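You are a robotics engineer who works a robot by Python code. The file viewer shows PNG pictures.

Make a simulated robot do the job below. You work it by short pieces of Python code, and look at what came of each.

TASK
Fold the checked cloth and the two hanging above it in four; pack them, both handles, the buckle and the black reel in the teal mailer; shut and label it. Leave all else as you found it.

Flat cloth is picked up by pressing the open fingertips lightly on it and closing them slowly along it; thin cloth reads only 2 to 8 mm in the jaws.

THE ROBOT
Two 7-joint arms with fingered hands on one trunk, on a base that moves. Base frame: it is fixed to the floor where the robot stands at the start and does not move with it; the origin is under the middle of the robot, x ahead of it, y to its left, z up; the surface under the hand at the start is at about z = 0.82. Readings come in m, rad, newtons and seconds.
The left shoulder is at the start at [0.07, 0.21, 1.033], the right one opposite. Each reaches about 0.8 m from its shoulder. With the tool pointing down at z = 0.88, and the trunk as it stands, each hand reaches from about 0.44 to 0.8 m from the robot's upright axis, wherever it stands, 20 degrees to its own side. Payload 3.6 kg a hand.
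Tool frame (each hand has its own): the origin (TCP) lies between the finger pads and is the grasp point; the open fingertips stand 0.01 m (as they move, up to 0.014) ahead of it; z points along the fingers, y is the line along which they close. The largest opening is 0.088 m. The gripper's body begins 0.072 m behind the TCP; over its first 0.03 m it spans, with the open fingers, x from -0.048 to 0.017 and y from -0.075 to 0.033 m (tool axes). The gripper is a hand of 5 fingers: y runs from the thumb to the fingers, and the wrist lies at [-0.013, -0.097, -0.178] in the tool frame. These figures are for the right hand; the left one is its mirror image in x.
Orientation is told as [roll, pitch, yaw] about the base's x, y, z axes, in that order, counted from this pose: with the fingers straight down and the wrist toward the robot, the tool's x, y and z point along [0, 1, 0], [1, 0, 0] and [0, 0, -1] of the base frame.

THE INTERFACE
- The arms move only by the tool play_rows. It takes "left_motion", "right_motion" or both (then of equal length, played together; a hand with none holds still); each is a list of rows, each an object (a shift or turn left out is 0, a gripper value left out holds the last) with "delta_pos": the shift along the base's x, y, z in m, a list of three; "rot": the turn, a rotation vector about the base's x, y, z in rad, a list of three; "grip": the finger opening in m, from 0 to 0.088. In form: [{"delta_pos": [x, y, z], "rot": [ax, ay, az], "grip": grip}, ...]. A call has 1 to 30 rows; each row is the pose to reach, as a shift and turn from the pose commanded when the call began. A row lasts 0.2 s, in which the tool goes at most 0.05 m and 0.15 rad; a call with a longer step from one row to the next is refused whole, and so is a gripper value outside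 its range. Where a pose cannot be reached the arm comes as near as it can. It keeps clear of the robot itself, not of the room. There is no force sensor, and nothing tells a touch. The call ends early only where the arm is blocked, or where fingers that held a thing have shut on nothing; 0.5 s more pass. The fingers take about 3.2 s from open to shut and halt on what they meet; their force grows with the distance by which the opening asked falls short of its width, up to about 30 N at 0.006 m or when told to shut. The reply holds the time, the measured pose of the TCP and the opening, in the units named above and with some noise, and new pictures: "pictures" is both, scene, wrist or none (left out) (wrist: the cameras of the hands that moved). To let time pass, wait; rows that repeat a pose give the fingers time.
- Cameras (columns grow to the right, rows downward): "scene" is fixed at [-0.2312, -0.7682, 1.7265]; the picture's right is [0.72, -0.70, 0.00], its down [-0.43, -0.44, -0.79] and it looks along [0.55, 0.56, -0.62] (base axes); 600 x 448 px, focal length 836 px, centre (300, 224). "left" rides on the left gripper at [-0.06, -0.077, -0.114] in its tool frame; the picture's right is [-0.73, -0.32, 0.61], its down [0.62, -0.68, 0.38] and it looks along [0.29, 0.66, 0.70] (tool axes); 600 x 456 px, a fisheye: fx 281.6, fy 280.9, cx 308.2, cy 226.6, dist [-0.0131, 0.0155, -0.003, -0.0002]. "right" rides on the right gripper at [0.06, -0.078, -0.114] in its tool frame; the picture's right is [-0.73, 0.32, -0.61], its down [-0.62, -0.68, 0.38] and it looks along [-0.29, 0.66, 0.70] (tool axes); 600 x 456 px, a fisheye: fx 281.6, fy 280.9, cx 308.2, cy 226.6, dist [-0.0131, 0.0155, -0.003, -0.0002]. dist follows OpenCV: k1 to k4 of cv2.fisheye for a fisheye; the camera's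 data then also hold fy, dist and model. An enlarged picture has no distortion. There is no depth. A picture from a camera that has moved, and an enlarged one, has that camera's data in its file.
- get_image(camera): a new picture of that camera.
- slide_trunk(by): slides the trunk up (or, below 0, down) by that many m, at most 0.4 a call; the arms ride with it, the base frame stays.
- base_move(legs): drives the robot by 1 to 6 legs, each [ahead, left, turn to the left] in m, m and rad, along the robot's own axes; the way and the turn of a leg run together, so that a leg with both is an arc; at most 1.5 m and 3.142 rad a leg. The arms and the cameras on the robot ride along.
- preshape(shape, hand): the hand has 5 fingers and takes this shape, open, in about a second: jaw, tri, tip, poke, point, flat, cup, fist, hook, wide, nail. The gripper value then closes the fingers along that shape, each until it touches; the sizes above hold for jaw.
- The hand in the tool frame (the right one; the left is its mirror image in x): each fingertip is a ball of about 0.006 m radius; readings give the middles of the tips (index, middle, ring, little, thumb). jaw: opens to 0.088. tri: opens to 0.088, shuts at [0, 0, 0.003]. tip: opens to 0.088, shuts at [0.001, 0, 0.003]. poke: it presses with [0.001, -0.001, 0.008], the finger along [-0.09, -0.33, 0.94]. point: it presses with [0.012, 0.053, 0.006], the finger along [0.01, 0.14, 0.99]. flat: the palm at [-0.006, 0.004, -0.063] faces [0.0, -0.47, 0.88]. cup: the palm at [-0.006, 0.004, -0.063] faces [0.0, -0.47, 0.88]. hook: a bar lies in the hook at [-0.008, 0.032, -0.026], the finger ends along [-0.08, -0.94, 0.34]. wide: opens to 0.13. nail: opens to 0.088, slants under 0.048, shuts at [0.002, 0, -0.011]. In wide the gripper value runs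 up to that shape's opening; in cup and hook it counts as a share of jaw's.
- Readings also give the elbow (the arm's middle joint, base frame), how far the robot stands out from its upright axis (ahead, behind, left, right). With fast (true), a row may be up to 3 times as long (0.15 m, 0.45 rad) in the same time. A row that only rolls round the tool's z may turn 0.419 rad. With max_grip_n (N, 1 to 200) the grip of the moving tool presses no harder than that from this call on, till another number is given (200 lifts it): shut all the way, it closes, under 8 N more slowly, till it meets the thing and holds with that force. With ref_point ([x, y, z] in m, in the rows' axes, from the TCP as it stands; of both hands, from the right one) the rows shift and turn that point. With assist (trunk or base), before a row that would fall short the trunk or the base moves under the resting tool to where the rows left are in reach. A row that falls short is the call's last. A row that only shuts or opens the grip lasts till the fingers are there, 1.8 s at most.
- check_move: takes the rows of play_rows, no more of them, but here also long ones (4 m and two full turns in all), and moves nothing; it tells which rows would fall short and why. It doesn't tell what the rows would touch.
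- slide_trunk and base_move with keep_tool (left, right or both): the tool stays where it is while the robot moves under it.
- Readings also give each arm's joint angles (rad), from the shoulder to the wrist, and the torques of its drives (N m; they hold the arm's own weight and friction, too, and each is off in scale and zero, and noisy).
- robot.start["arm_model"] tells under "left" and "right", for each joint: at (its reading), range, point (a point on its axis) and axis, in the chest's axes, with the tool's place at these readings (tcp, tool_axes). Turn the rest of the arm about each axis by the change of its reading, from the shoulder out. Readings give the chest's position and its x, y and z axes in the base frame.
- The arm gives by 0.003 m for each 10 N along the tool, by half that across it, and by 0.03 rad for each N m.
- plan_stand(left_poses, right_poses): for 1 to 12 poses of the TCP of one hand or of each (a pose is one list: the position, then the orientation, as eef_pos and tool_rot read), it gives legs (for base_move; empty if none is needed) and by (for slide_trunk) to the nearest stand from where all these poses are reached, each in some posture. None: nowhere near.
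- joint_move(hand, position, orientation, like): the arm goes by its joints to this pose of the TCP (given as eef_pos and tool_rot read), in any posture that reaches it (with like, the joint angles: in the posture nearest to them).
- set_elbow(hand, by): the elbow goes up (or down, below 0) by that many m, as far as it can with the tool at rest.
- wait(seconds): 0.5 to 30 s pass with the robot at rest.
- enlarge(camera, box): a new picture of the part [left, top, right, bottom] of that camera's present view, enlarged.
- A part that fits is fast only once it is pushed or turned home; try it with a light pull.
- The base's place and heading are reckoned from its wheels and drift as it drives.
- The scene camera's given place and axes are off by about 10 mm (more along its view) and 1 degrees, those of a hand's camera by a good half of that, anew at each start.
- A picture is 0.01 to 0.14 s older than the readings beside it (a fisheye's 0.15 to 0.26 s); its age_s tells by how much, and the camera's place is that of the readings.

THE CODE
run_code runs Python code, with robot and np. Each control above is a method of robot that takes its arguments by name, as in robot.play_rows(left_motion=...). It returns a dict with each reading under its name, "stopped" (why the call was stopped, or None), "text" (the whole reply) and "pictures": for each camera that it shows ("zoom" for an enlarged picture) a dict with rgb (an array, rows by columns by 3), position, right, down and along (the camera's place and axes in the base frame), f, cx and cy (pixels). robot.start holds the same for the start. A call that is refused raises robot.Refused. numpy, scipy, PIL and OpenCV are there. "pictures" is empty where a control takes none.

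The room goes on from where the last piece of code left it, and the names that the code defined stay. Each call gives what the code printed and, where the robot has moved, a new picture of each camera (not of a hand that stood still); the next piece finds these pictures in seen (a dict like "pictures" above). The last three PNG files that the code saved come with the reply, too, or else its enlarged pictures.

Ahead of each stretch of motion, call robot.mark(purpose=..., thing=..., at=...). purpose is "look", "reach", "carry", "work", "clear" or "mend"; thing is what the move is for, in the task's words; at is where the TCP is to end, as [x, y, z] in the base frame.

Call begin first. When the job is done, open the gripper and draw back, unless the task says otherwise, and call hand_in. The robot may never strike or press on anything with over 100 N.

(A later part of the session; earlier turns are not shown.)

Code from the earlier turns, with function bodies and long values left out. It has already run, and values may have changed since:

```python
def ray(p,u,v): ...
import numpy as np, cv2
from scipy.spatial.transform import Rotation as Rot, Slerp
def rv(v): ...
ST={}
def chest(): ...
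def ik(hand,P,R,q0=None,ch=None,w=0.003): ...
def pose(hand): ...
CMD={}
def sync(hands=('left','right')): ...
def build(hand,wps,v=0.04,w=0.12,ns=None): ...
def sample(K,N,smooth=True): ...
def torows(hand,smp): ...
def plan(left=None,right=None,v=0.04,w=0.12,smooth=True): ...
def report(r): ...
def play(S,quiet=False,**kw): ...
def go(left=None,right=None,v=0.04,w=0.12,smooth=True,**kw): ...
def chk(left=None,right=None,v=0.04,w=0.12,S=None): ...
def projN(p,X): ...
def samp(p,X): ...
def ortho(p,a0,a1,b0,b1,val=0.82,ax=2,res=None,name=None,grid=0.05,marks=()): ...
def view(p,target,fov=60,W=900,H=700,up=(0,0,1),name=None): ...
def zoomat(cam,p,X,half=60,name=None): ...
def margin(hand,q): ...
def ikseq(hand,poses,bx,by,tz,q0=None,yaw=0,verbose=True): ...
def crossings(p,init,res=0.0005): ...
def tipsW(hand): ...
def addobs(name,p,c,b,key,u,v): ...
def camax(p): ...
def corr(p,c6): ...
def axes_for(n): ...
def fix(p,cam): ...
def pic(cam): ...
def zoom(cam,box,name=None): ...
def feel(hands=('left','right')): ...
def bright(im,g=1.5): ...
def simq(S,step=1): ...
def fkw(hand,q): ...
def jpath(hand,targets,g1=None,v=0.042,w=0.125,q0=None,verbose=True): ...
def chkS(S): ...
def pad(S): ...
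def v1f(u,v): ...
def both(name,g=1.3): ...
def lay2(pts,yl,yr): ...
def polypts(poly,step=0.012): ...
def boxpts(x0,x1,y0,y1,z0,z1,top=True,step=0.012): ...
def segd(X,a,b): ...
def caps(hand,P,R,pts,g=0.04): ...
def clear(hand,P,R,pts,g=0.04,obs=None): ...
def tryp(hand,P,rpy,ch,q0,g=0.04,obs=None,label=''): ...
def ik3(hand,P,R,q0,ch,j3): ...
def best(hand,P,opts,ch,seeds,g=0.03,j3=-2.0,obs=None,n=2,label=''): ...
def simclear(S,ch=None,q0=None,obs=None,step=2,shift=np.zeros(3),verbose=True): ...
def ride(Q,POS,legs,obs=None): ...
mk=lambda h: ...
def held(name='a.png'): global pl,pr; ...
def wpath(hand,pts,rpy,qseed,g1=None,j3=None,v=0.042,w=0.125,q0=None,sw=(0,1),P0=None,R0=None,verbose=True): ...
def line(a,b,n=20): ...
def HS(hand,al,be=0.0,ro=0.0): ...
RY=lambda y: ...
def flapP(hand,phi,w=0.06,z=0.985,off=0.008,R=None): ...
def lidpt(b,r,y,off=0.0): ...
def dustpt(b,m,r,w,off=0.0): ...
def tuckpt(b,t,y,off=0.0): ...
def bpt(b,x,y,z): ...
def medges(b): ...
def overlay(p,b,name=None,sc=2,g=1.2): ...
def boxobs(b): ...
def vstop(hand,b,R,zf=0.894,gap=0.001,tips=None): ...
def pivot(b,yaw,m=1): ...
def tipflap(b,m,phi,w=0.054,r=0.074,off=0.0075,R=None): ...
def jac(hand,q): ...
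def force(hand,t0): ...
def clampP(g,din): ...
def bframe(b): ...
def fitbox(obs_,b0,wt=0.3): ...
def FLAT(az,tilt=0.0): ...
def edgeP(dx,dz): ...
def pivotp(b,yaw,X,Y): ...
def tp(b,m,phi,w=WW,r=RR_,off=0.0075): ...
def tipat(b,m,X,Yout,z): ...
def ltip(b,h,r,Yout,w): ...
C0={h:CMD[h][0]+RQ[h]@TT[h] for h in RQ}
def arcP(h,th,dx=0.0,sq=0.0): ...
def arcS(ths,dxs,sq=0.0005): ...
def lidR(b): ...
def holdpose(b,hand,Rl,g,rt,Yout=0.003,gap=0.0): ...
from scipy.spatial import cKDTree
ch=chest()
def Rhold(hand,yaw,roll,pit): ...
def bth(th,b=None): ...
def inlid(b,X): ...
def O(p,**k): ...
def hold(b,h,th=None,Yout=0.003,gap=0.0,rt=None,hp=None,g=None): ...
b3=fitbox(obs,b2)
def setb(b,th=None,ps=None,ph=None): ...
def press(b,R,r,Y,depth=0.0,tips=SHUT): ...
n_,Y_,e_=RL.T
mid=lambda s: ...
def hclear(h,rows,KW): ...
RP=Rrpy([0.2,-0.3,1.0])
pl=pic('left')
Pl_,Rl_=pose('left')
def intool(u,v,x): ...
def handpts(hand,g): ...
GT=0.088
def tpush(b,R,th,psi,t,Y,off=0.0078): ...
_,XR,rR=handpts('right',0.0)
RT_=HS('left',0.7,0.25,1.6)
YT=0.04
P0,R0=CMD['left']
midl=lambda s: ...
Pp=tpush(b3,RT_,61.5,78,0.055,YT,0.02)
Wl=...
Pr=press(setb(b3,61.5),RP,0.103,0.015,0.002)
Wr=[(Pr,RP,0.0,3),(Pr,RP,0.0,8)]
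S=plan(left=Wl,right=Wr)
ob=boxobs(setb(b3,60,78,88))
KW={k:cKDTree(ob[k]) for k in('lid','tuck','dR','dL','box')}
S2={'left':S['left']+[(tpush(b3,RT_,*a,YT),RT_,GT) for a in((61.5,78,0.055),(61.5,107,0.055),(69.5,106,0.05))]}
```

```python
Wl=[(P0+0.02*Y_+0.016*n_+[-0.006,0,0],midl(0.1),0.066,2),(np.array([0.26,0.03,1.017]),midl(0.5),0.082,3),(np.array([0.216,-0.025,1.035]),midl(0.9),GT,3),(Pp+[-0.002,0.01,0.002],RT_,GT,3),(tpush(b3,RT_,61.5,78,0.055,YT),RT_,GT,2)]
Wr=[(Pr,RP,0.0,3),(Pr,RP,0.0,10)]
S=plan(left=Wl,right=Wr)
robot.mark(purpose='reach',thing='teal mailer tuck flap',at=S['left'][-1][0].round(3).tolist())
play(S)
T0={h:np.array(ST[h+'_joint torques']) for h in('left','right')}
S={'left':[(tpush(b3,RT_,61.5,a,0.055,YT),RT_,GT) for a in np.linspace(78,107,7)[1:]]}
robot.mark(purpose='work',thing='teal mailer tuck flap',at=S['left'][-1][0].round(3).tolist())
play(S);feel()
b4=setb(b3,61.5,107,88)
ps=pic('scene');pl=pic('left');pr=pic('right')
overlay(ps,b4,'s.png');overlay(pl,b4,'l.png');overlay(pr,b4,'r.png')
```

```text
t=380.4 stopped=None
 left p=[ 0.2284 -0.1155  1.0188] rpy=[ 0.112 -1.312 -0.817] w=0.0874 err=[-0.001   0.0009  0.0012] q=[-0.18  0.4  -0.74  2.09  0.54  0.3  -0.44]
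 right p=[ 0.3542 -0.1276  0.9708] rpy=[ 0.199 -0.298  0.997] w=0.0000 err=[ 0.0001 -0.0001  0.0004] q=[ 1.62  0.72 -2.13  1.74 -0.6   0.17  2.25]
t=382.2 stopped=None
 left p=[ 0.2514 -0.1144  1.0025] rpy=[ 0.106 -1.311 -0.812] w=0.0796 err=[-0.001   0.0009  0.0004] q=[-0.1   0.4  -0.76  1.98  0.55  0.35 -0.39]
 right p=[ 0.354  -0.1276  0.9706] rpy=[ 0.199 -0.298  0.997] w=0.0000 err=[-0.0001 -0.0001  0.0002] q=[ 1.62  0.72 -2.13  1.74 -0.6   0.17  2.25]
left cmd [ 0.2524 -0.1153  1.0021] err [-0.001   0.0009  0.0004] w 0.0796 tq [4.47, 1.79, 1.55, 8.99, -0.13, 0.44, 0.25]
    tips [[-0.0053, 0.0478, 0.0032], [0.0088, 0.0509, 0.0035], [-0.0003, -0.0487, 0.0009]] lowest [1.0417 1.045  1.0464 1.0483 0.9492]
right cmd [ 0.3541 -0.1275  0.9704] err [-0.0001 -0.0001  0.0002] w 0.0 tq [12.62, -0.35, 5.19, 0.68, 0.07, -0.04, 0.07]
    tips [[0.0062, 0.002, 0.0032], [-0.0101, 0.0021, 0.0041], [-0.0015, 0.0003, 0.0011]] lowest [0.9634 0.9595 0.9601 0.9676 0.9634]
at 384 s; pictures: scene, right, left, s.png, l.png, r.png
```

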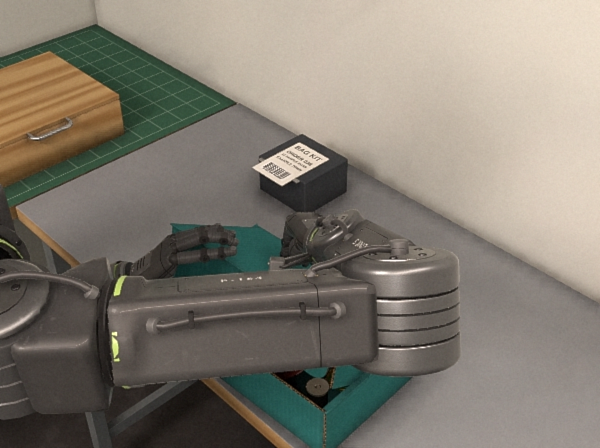

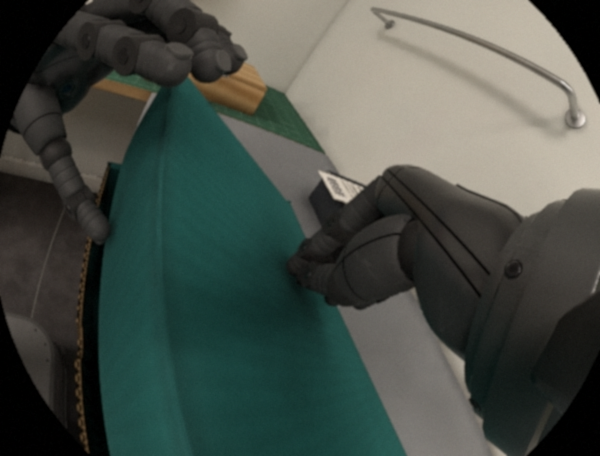

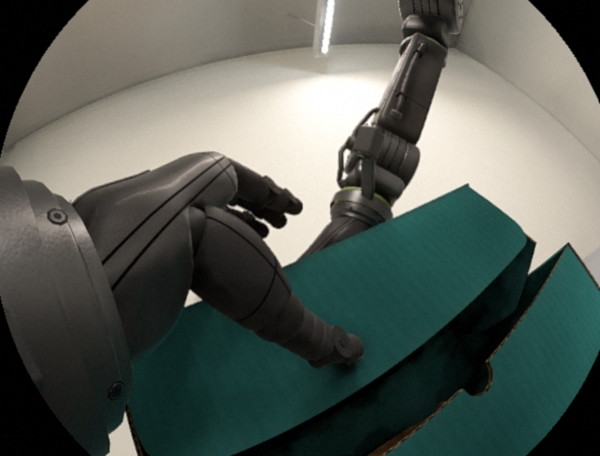

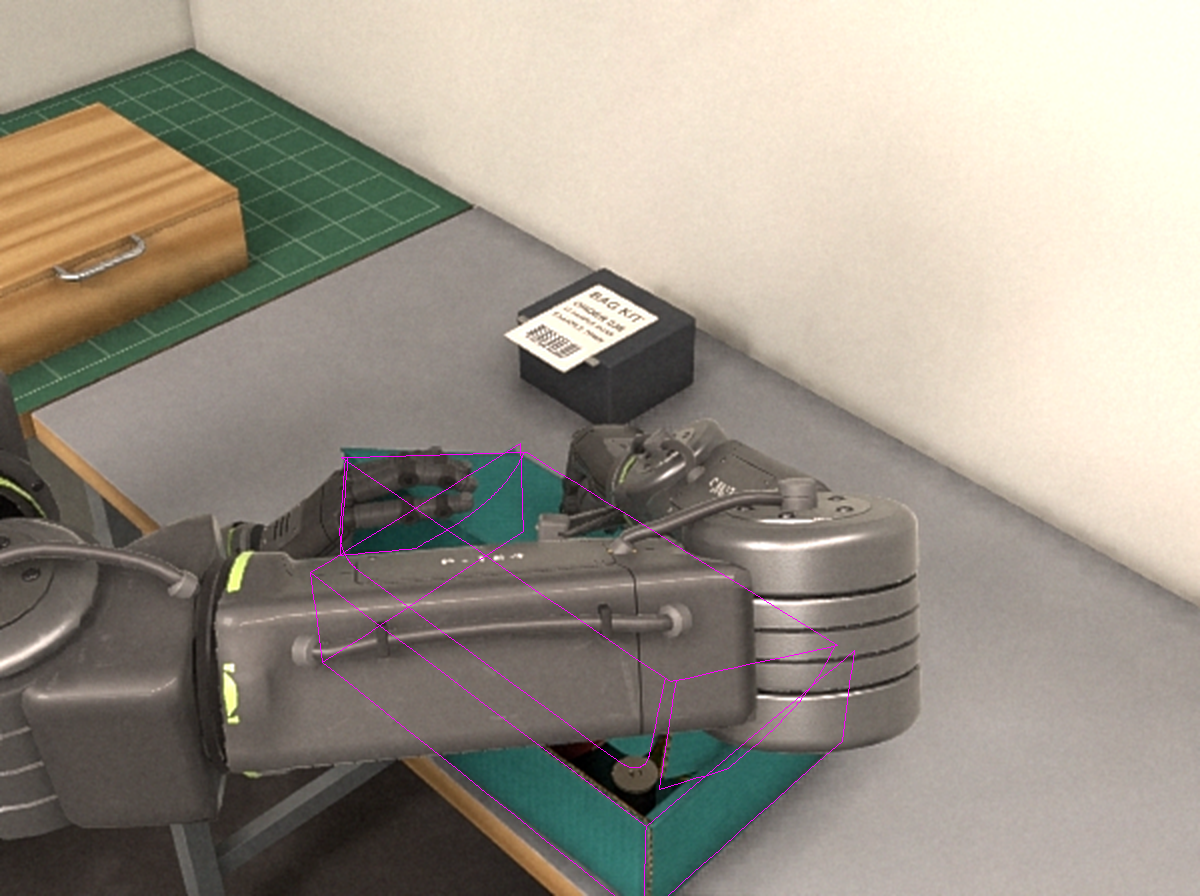

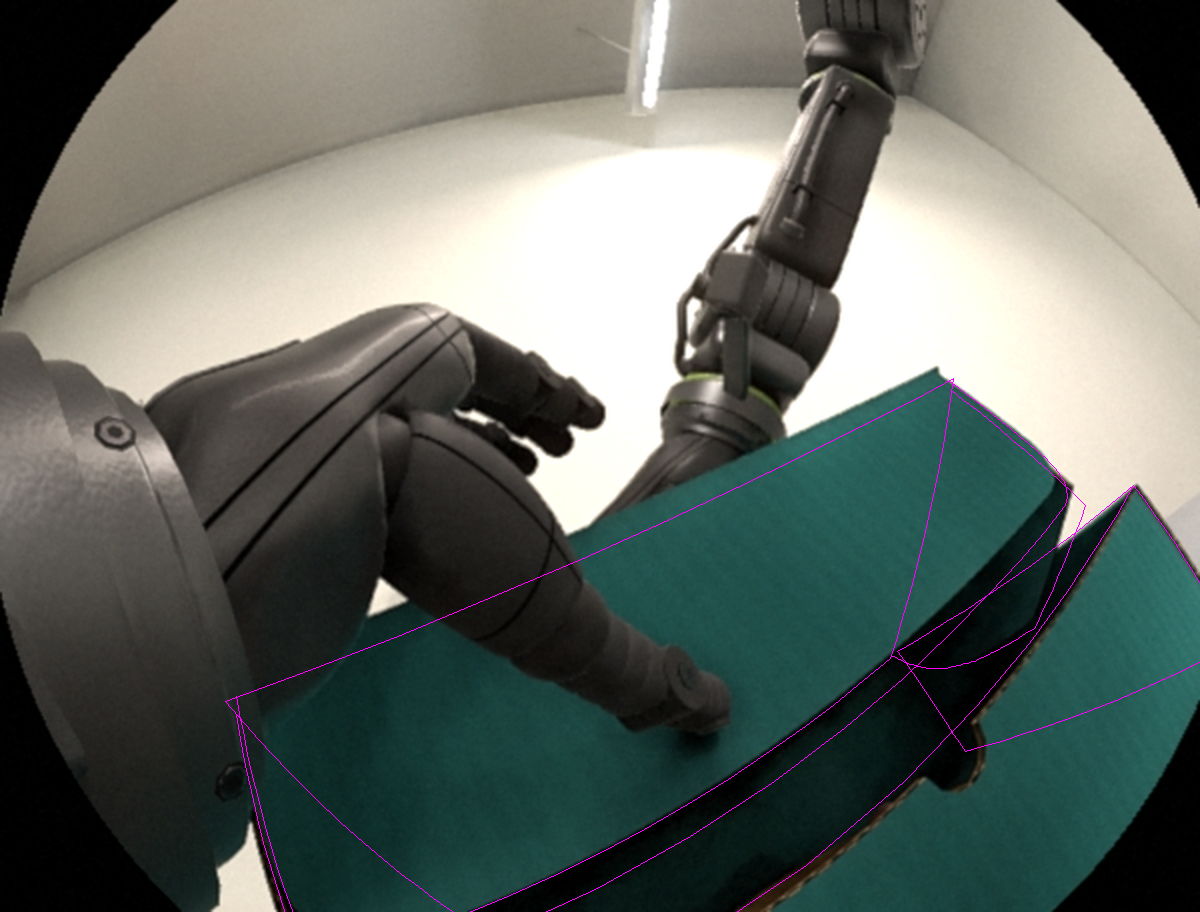

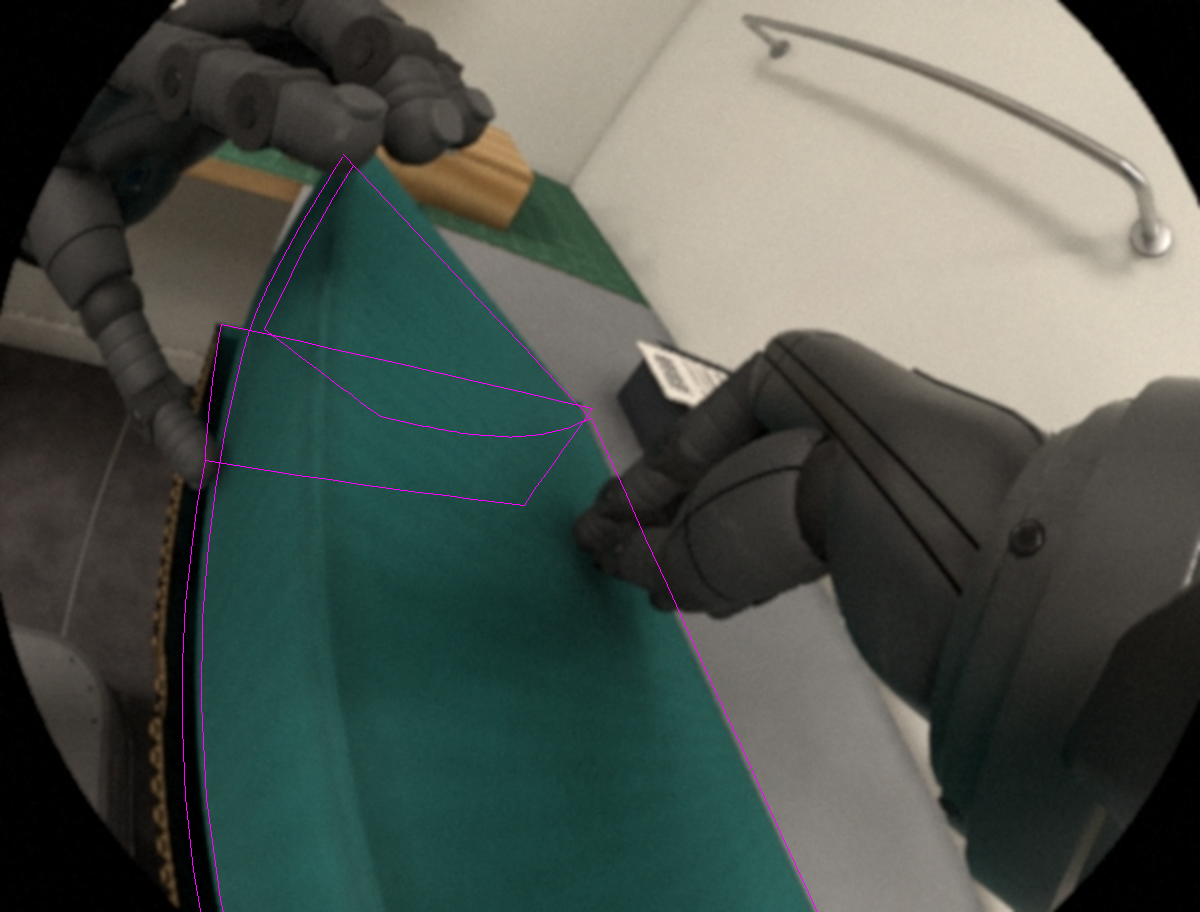

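```python
n=5;S={'left':[],'right':[]}
for i in range(1,n+1):
    s=i/n;th=59.8+(71-59.8)*s
    S['right'].append((press(setb(b3,th),RP,0.103+0.012*s,0.015,0.005),RP,0.0))
    S['left'].append((tpush(b3,RT_,th,107-1.5*s,0.059-0.014*s,YT),RT_,GT))
print([x[0].round(3) for x in S['left']],CMD['left'][0]);print([x[0].round(3) for x in S['right']],CMD['right'][0])
robot.mark(purpose='work',thing='teal mailer lid and tuck flap',at=S['right'][-1][0].round(3).tolist())
play(S);feel()
b4=setb(b3,71,105,88)
ps=pic('scene');pl=pic('left');pr=pic('right')
overlay(pl,b4,'l.png');overlay(pr,b4,'r.png')
```

```text
[array([ 0.252, -0.115,  0.999]), array([ 0.25 , -0.115,  0.994]), array([ 0.249, -0.115,  0.99 ]), array([ 0.248, -0.116,  0.985]), array([ 0.247, -0.116,  0.98 ])] [ 0.2524 -0.1153  1.0021]
[array([ 0.35 , -0.128,  0.968]), array([ 0.346, -0.128,  0.966]), array([ 0.341, -0.128,  0.963]), array([ 0.337, -0.128,  0.96 ]), array([ 0.333, -0.128,  0.956])] [ 0.3541 -0.1275  0.9704]
t=385.8 stopped=None
 left p=[ 0.2464 -0.115   0.9799] rpy=[ 0.099 -1.309 -0.804] w=0.0783 err=[-0.0009  0.0006 -0.    ] q=[-0.1   0.41 -0.79  1.92  0.52  0.43 -0.37]
 right p=[ 0.3349 -0.129   0.9588] rpy=[ 0.197 -0.302  0.995] w=0.0000 err=[ 0.0019 -0.0005  0.0024] q=[ 1.62  0.74 -2.17  1.81 -0.61  0.1   2.24]
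left cmd [ 0.2473 -0.1156  0.9799] err [-0.0009  0.0006 -0.    ] w 0.0783 tq [5.79, 2.06, 1.74, 9.65, -0.15, 0.82, 0.3]
    tips [[-0.0053, 0.0478, 0.0032], [0.0088, 0.0509, 0.0035], [-0.0007, -0.0469, 0.0012]] lowest [1.0191 1.0224 1.0237 1.0257 0.9283]
right cmd [ 0.333  -0.1285  0.9564] err [ 0.0019 -0.0005  0.0024] w 0.0 tq [9.61, -1.06, 2.55, 3.1, 0.09, 0.97, 0.12]
    tips [[0.0062, 0.002, 0.0032], [-0.01, 0.0029, 0.0037], [-0.0016, 0.0009, -0.0001]] lowest [0.9516 0.9483 0.9484 0.9559 0.9529]
at 387 s; pictures: scene, right, left, l.png, r.png
```

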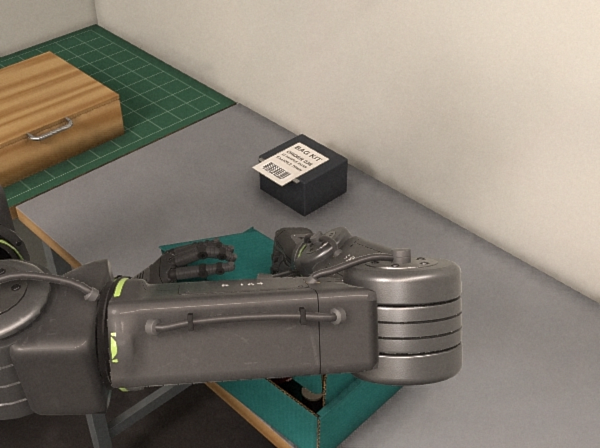

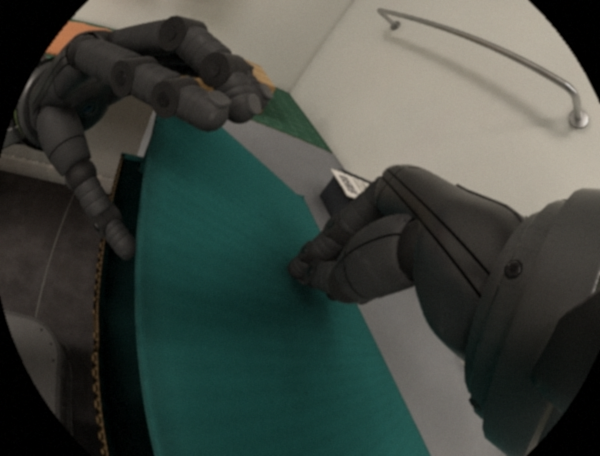

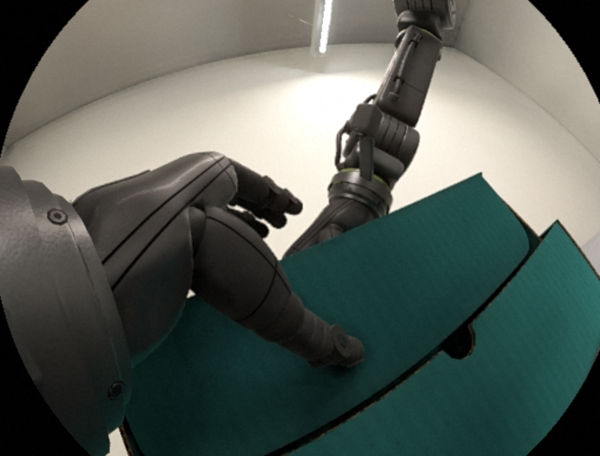

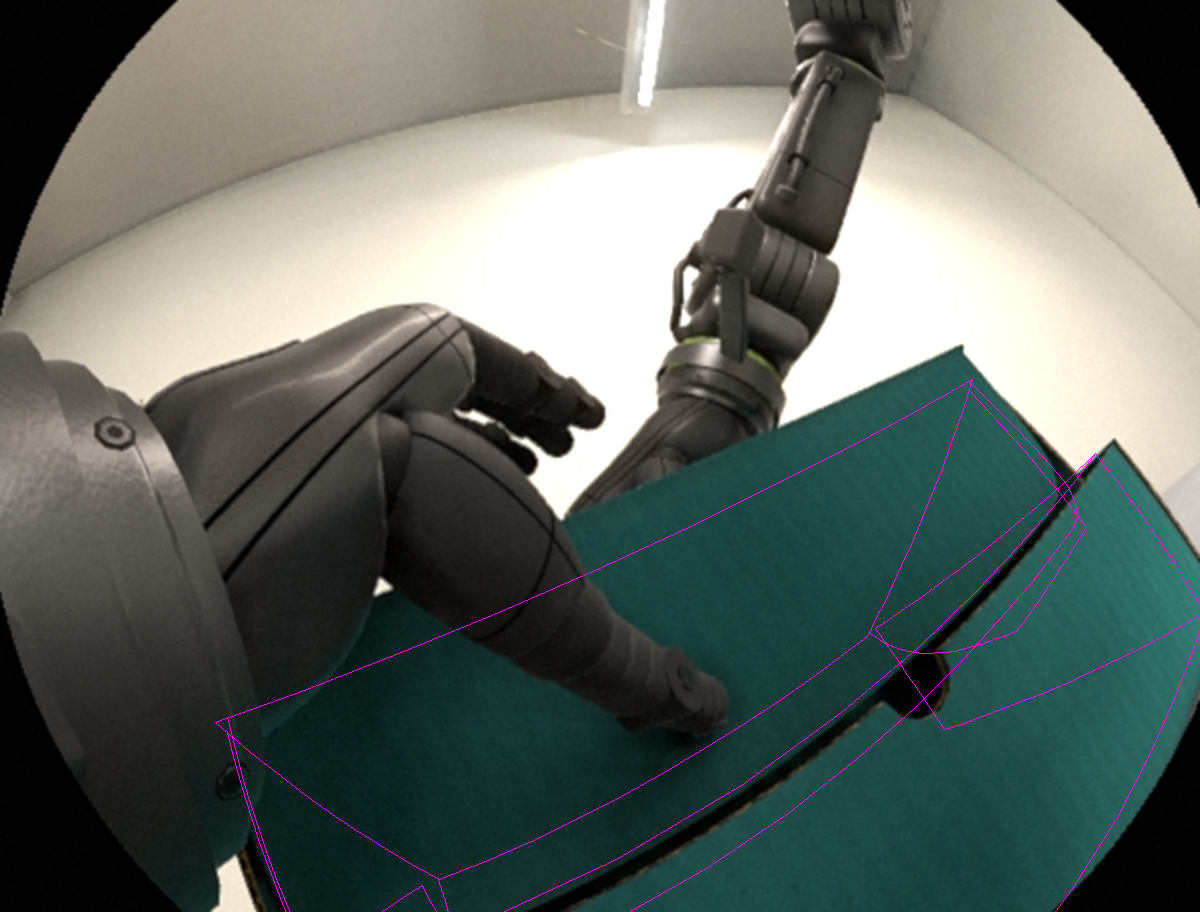

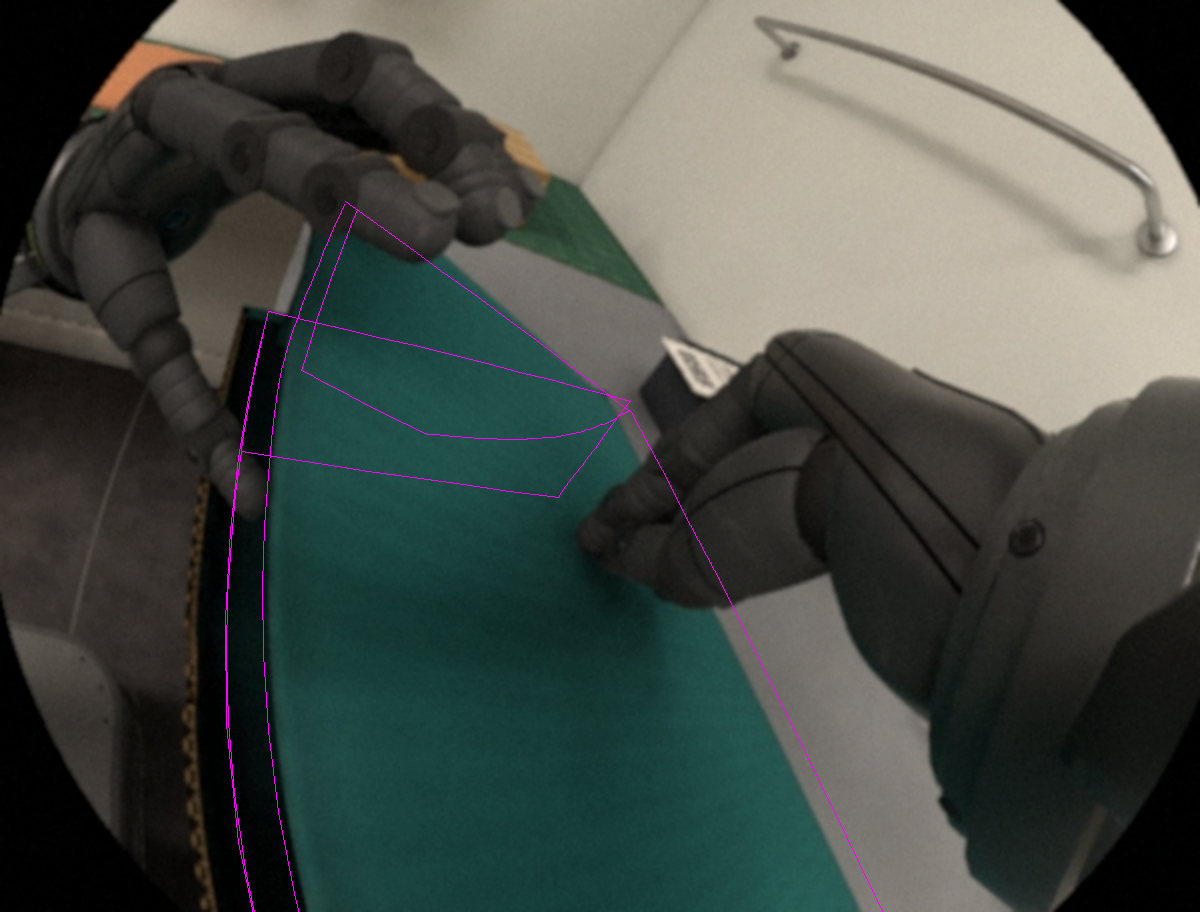

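```python
for h in('left','right'): print(h,force(h,T0[h]))
obs=O(ps,LL=(320,490),FRt=(636,830))+O(pl,LR=(962,346),FRt=(1115,441))+O(pr,FLt=(243,308),BLt=(608,392))
b5=fitbox(obs,setb(b4,66,112))
for h in('left','right'): print(h,inlid(b5,tipsW(h)).round(4).tolist())
overlay(ps,b5,'s.png');overlay(pl,b5,'l.png');overlay(pr,b5,'r.png')
```

```text
left [ 2.5 -0.3  2.4]
right [-4.2  0.6 -2.8]
box [ 0.4266 -0.1371] yaw 3.1 lid 66.9 dustR 88.0 dustL 88.0 tuck 112.0  [('LL', 0.7), ('FRt', 2.3), ('LR', 1.9), ('FRt', 1.7), ('FLt', 2.3), ('BLt', 1.9)]
left [[0.0375, 0.0164, 0.203], [0.0446, 0.0258, 0.1947], [0.0489, 0.0386, 0.188], [0.0494, 0.0588, 0.1917], [-0.0517, 0.0396, 0.1805]]
right [[0.0055, 0.019, 0.1057], [0.008, 0.0112, 0.0917], [0.0114, -0.0004, 0.0839], [0.0225, -0.0089, 0.077], [0.009, 0.0128, 0.1009]]
at 387 s; pictures: s.png, l.png, r.png
```

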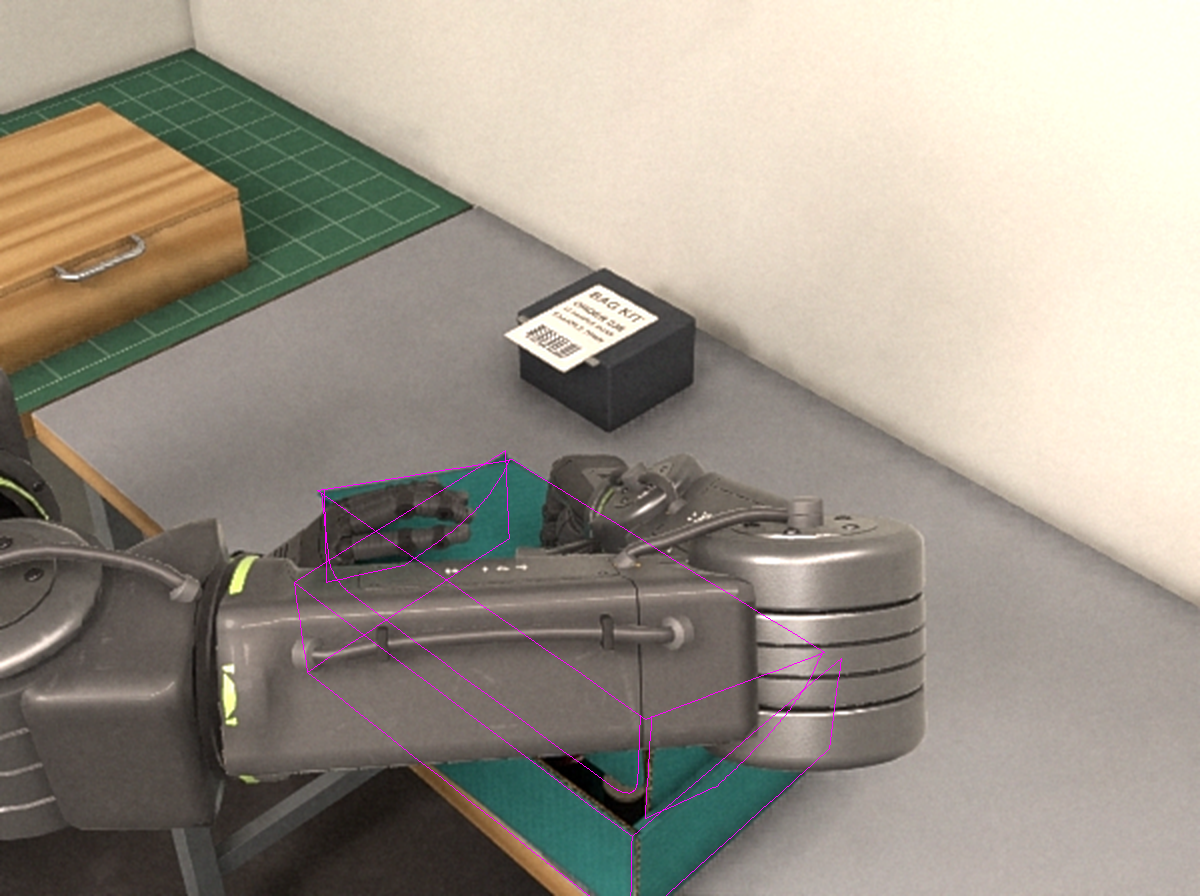

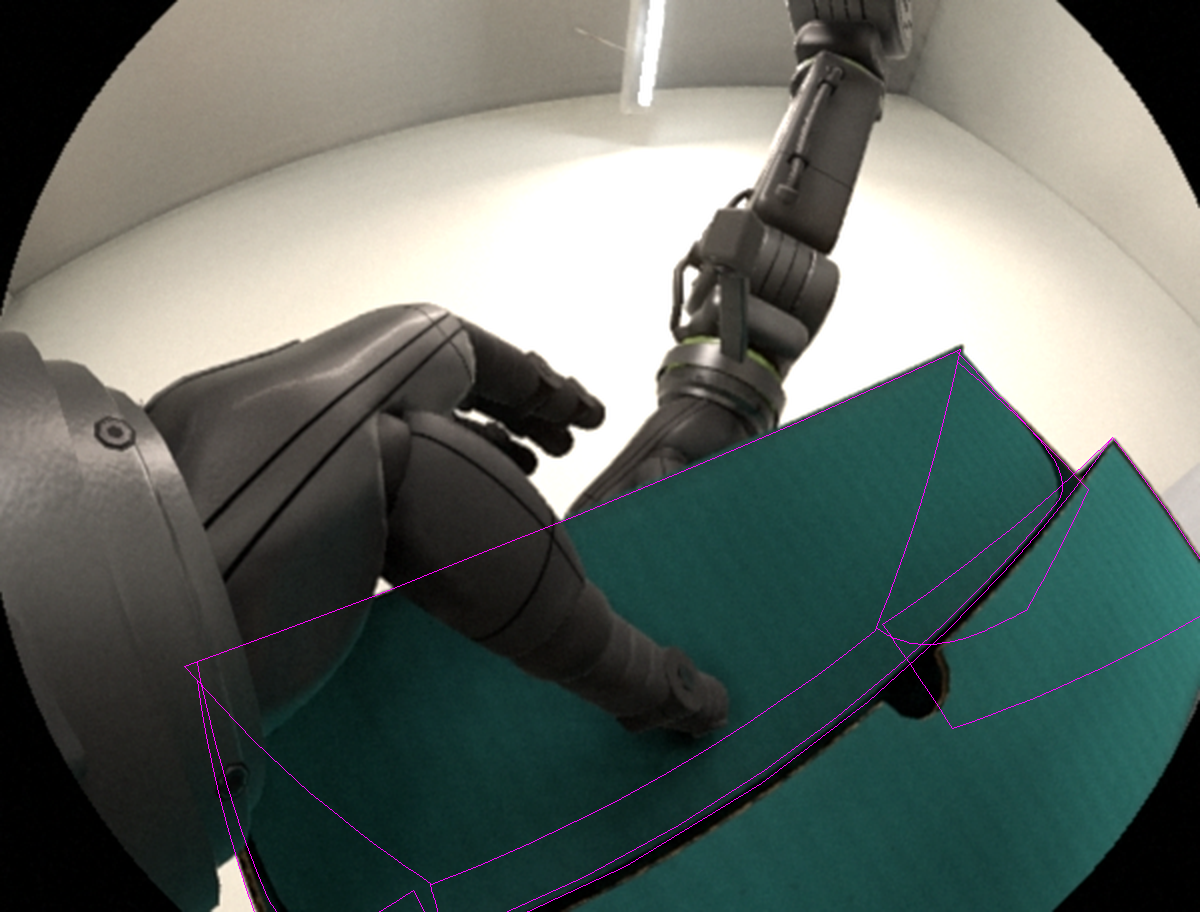

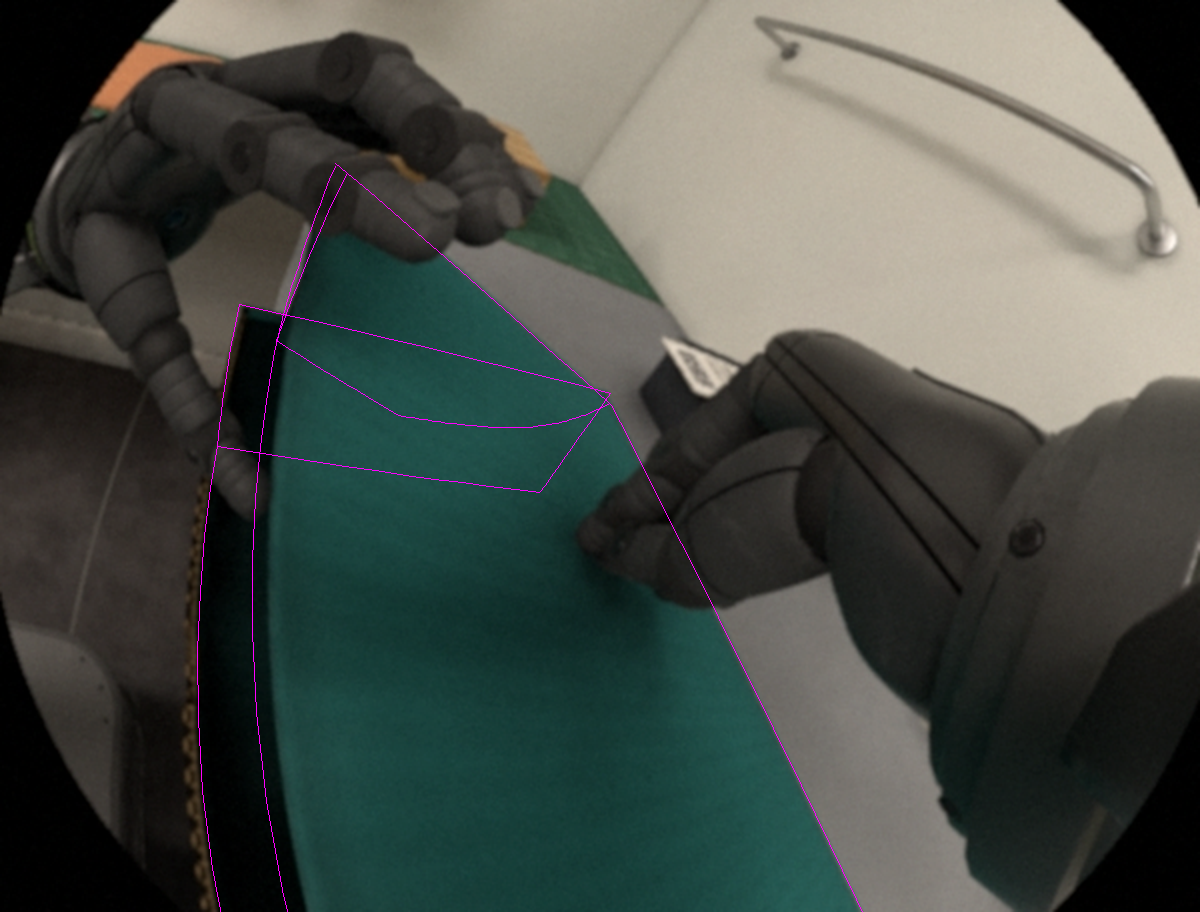

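```python
def relpress(b,th,dr=0.0,dd=0.0):
    """keep the right TCP's offset to the contact; contact point rides with the lid"""
    b_=setb(b,th);return lidpt(b_,C0[2]+dr,C0[1],C0[0]-dd)+OFF
tw=tipsW('right');C0=inlid(b5,tw[0]);OFF=CMD['right'][0]-tw[0];print(C0,OFF)
S={'left':[],'right':[]}
for th,psi,t,off in((69,112,0.051,0.0078),(71,109,0.044,0.0078),(73,105,0.037,0.0078),(75,100,0.03,0.010),(76.5,96,0.022,0.022),(78,92,0.01,0.035)):
    S['right'].append((relpress(b5,th,-0.002*(th-67)/11),RP,0.0));S['left'].append((tpush(b5,RT_,th,psi,t,YT,off),RT_,GT))
print([x[0].round(3).tolist() for x in S['left']],CMD['left'][0]);print([x[0].round(3).tolist() for x in S['right']],CMD['right'][0])
chkS(S)
robot.mark(purpose='work',thing='teal mailer lid and tuck flap',at=S['right'][-1][0].round(3).tolist())
play(S);feel();print(force('right',T0['right']))
b6=setb(b5,78,96,88)
ps=pic('scene');pl=pic('left');pr=pic('right')
overlay(pl,b6,'l.png');overlay(pr,b6,'r.png')
```

```text
[0.0055 0.019  0.1057] [ 0.0024 -0.0052 -0.0012]
[[0.24, -0.115, 0.98], [0.237, -0.115, 0.98], [0.233, -0.116, 0.981], [0.228, -0.116, 0.982], [0.215, -0.117, 0.987], [0.202, -0.117, 0.997]] [ 0.2473 -0.1156  0.9799]
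[[0.332, -0.129, 0.953], [0.331, -0.129, 0.949], [0.33, -0.129, 0.946], [0.329, -0.129, 0.942], [0.328, -0.129, 0.939], [0.328, -0.129, 0.937]] [ 0.333  -0.1285  0.9564]
6 rows; every row is in reach
t=391.2 stopped=None
 left p=[ 0.2017 -0.1166  0.9979] rpy=[ 0.117 -1.312 -0.82 ] w=0.0825 err=[-0.0002  0.0007  0.0006] q=[-0.24  0.42 -0.78  2.06  0.5   0.4  -0.44]
 right p=[ 0.3279 -0.1292  0.9391] rpy=[ 0.199 -0.302  1.003] w=0.0000 err=[ 0.0001 -0.0005  0.0023] q=[ 1.54  0.75 -2.13  1.79 -0.62  0.1   2.19]
left cmd [ 0.2019 -0.1173  0.9973] err [-0.0002  0.0007  0.0006] w 0.0825 tq [2.6, 2.46, 0.16, 8.96, -0.13, 0.58, 0.47]
    tips [[-0.0053, 0.0478, 0.0032], [0.0088, 0.0509, 0.0035], [0.0004, -0.0507, 0.0008]] lowest [1.0371 1.0405 1.0419 1.0438 0.9427]
right cmd [ 0.3278 -0.1287  0.9368] err [ 0.0001 -0.0005  0.0023] w 0.0 tq [10.19, -0.38, 3.74, 0.4, -0.07, -0.04, 0.05]
    tips [[0.0081, -0.0012, 0.0027], [-0.0104, 0.002, 0.0033], [-0.0007, 0.0008, -0.002]] lowest [0.9317 0.9286 0.929  0.9372 0.9351]
[ 1.5  1.2 -4.2]
at 391 s; pictures: scene, right, left, l.png, r.png
```

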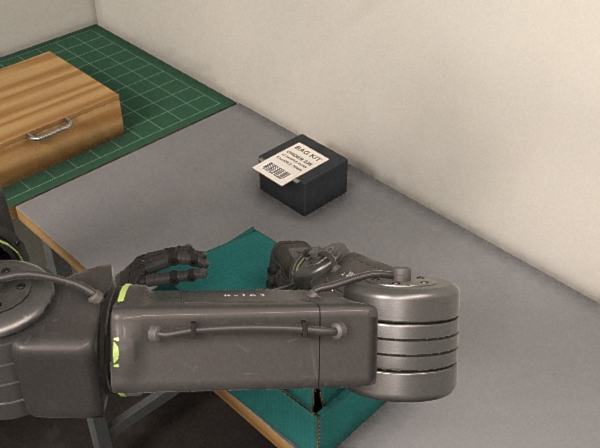

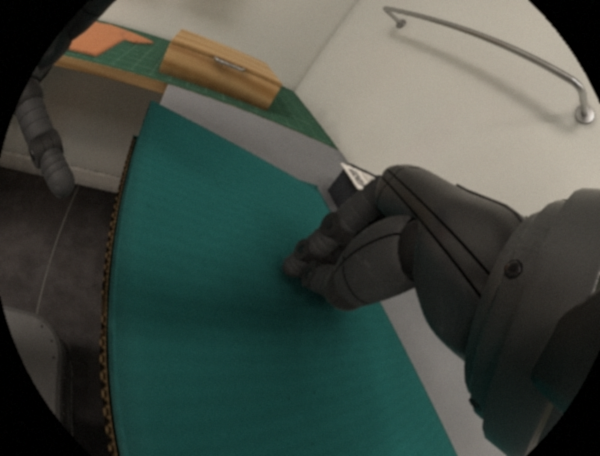

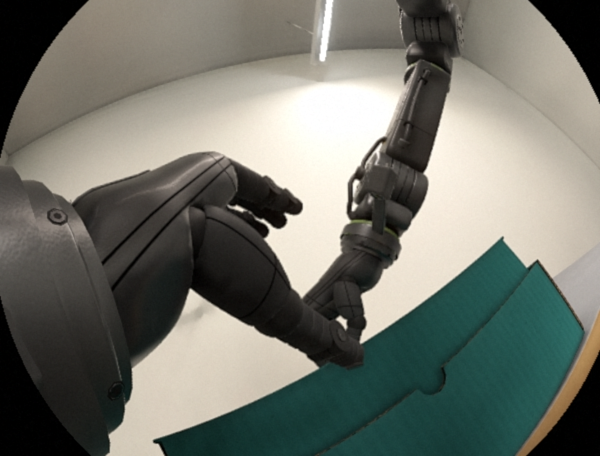

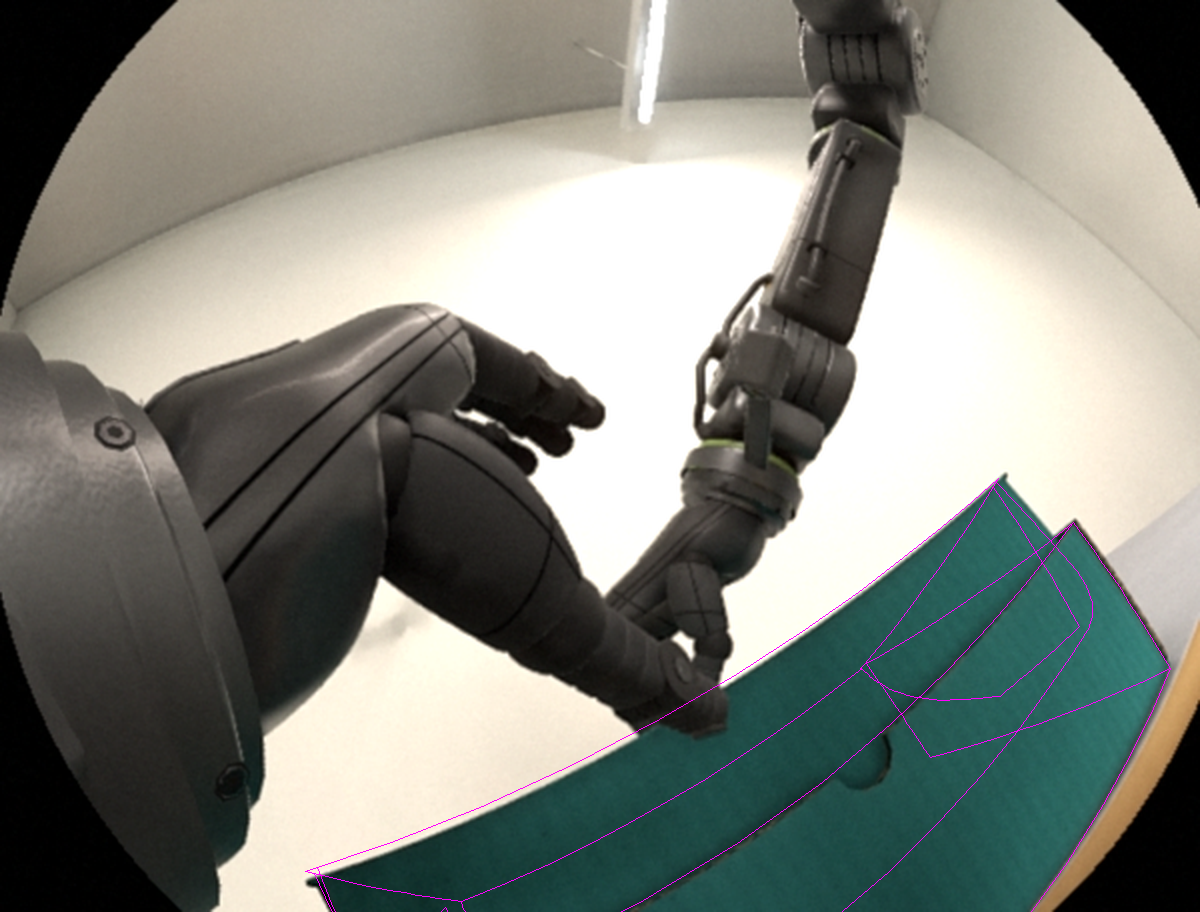

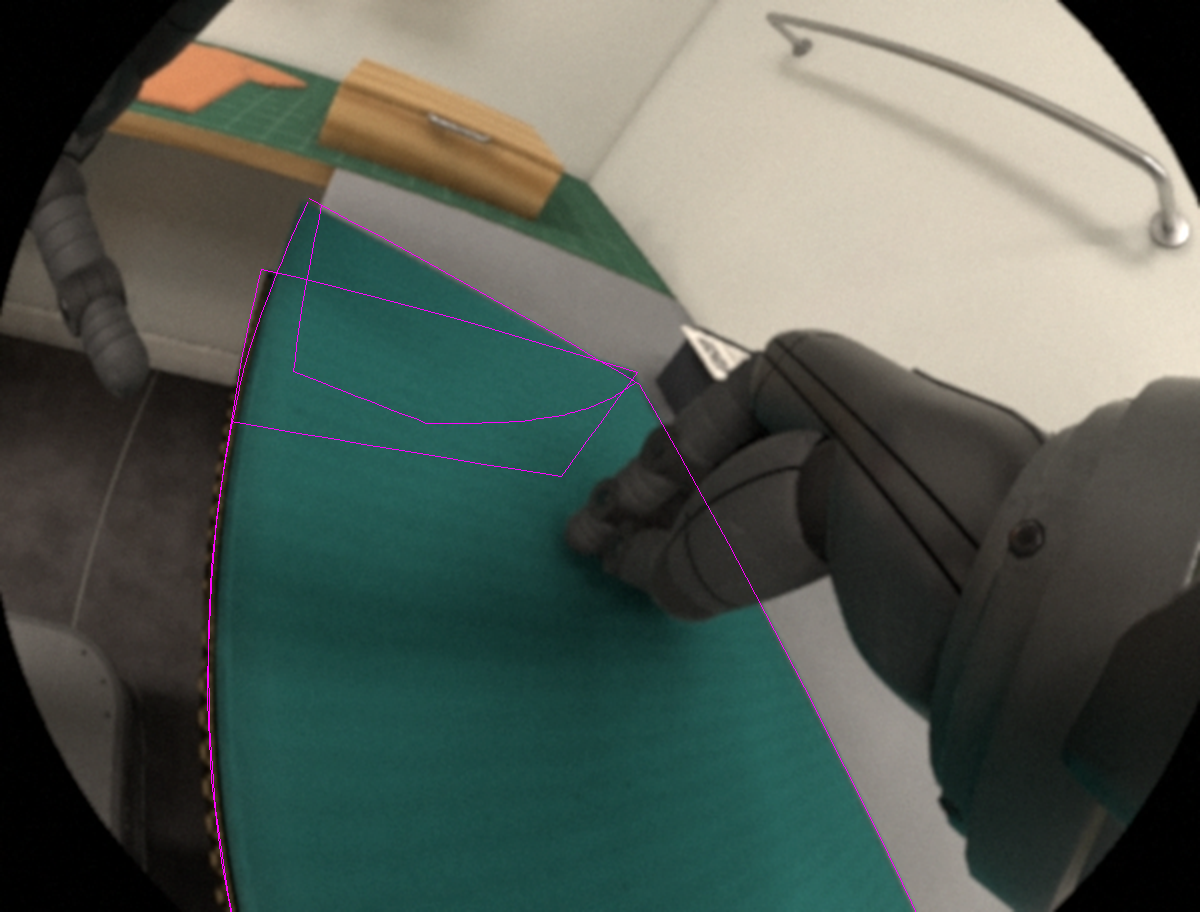

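```python
P0=CMD['right'][0].copy()
S={'right':[(P0+np.array([-0.002*s,0,-0.017*s]),RP,0.0) for s in (0.25,0.5,0.7,0.87,1.0)]}
robot.mark(purpose='work',thing='teal mailer lid (press home)',at=S['right'][-1][0].round(3).tolist())
play(S);feel(('right',));print(force('right',T0['right']))
b6=setb(b5,90,90,88)
ps=pic('scene');pl=pic('left');pr=pic('right')
overlay(ps,b6,'s.png');overlay(pl,b6,'l.png');overlay(pr,b6,'r.png')
```

```text
t=392.8 stopped=None
 left p=[ 0.2017 -0.1164  0.9977] rpy=[ 0.115 -1.314 -0.82 ] w=0.0825 err=[-0.0002  0.0009  0.0004] q=[-0.24  0.42 -0.78  2.06  0.5   0.4  -0.44]
 right p=[ 0.3259 -0.1289  0.922 ] rpy=[ 0.197 -0.302  1.003] w=0.0000 err=[ 0.0001 -0.0002  0.0022] q=[ 1.47  0.75 -2.1   1.76 -0.63  0.1   2.15]
right cmd [ 0.3258 -0.1287  0.9198] err [ 0.0001 -0.0002  0.0022] w 0.0 tq [10.33, 0.23, 3.73, 0.44, -0.06, 0.1, 0.02]
    tips [[0.0093, 0.0016, 0.0035], [-0.0104, 0.002, 0.0033], [-0.0017, -0.0001, -0.0021]] lowest [0.9149 0.9116 0.9119 0.9202 0.9176]
[ 0.3 -0.5 -2.9]
at 393 s; pictures: scene, right, s.png, l.png, r.png
```

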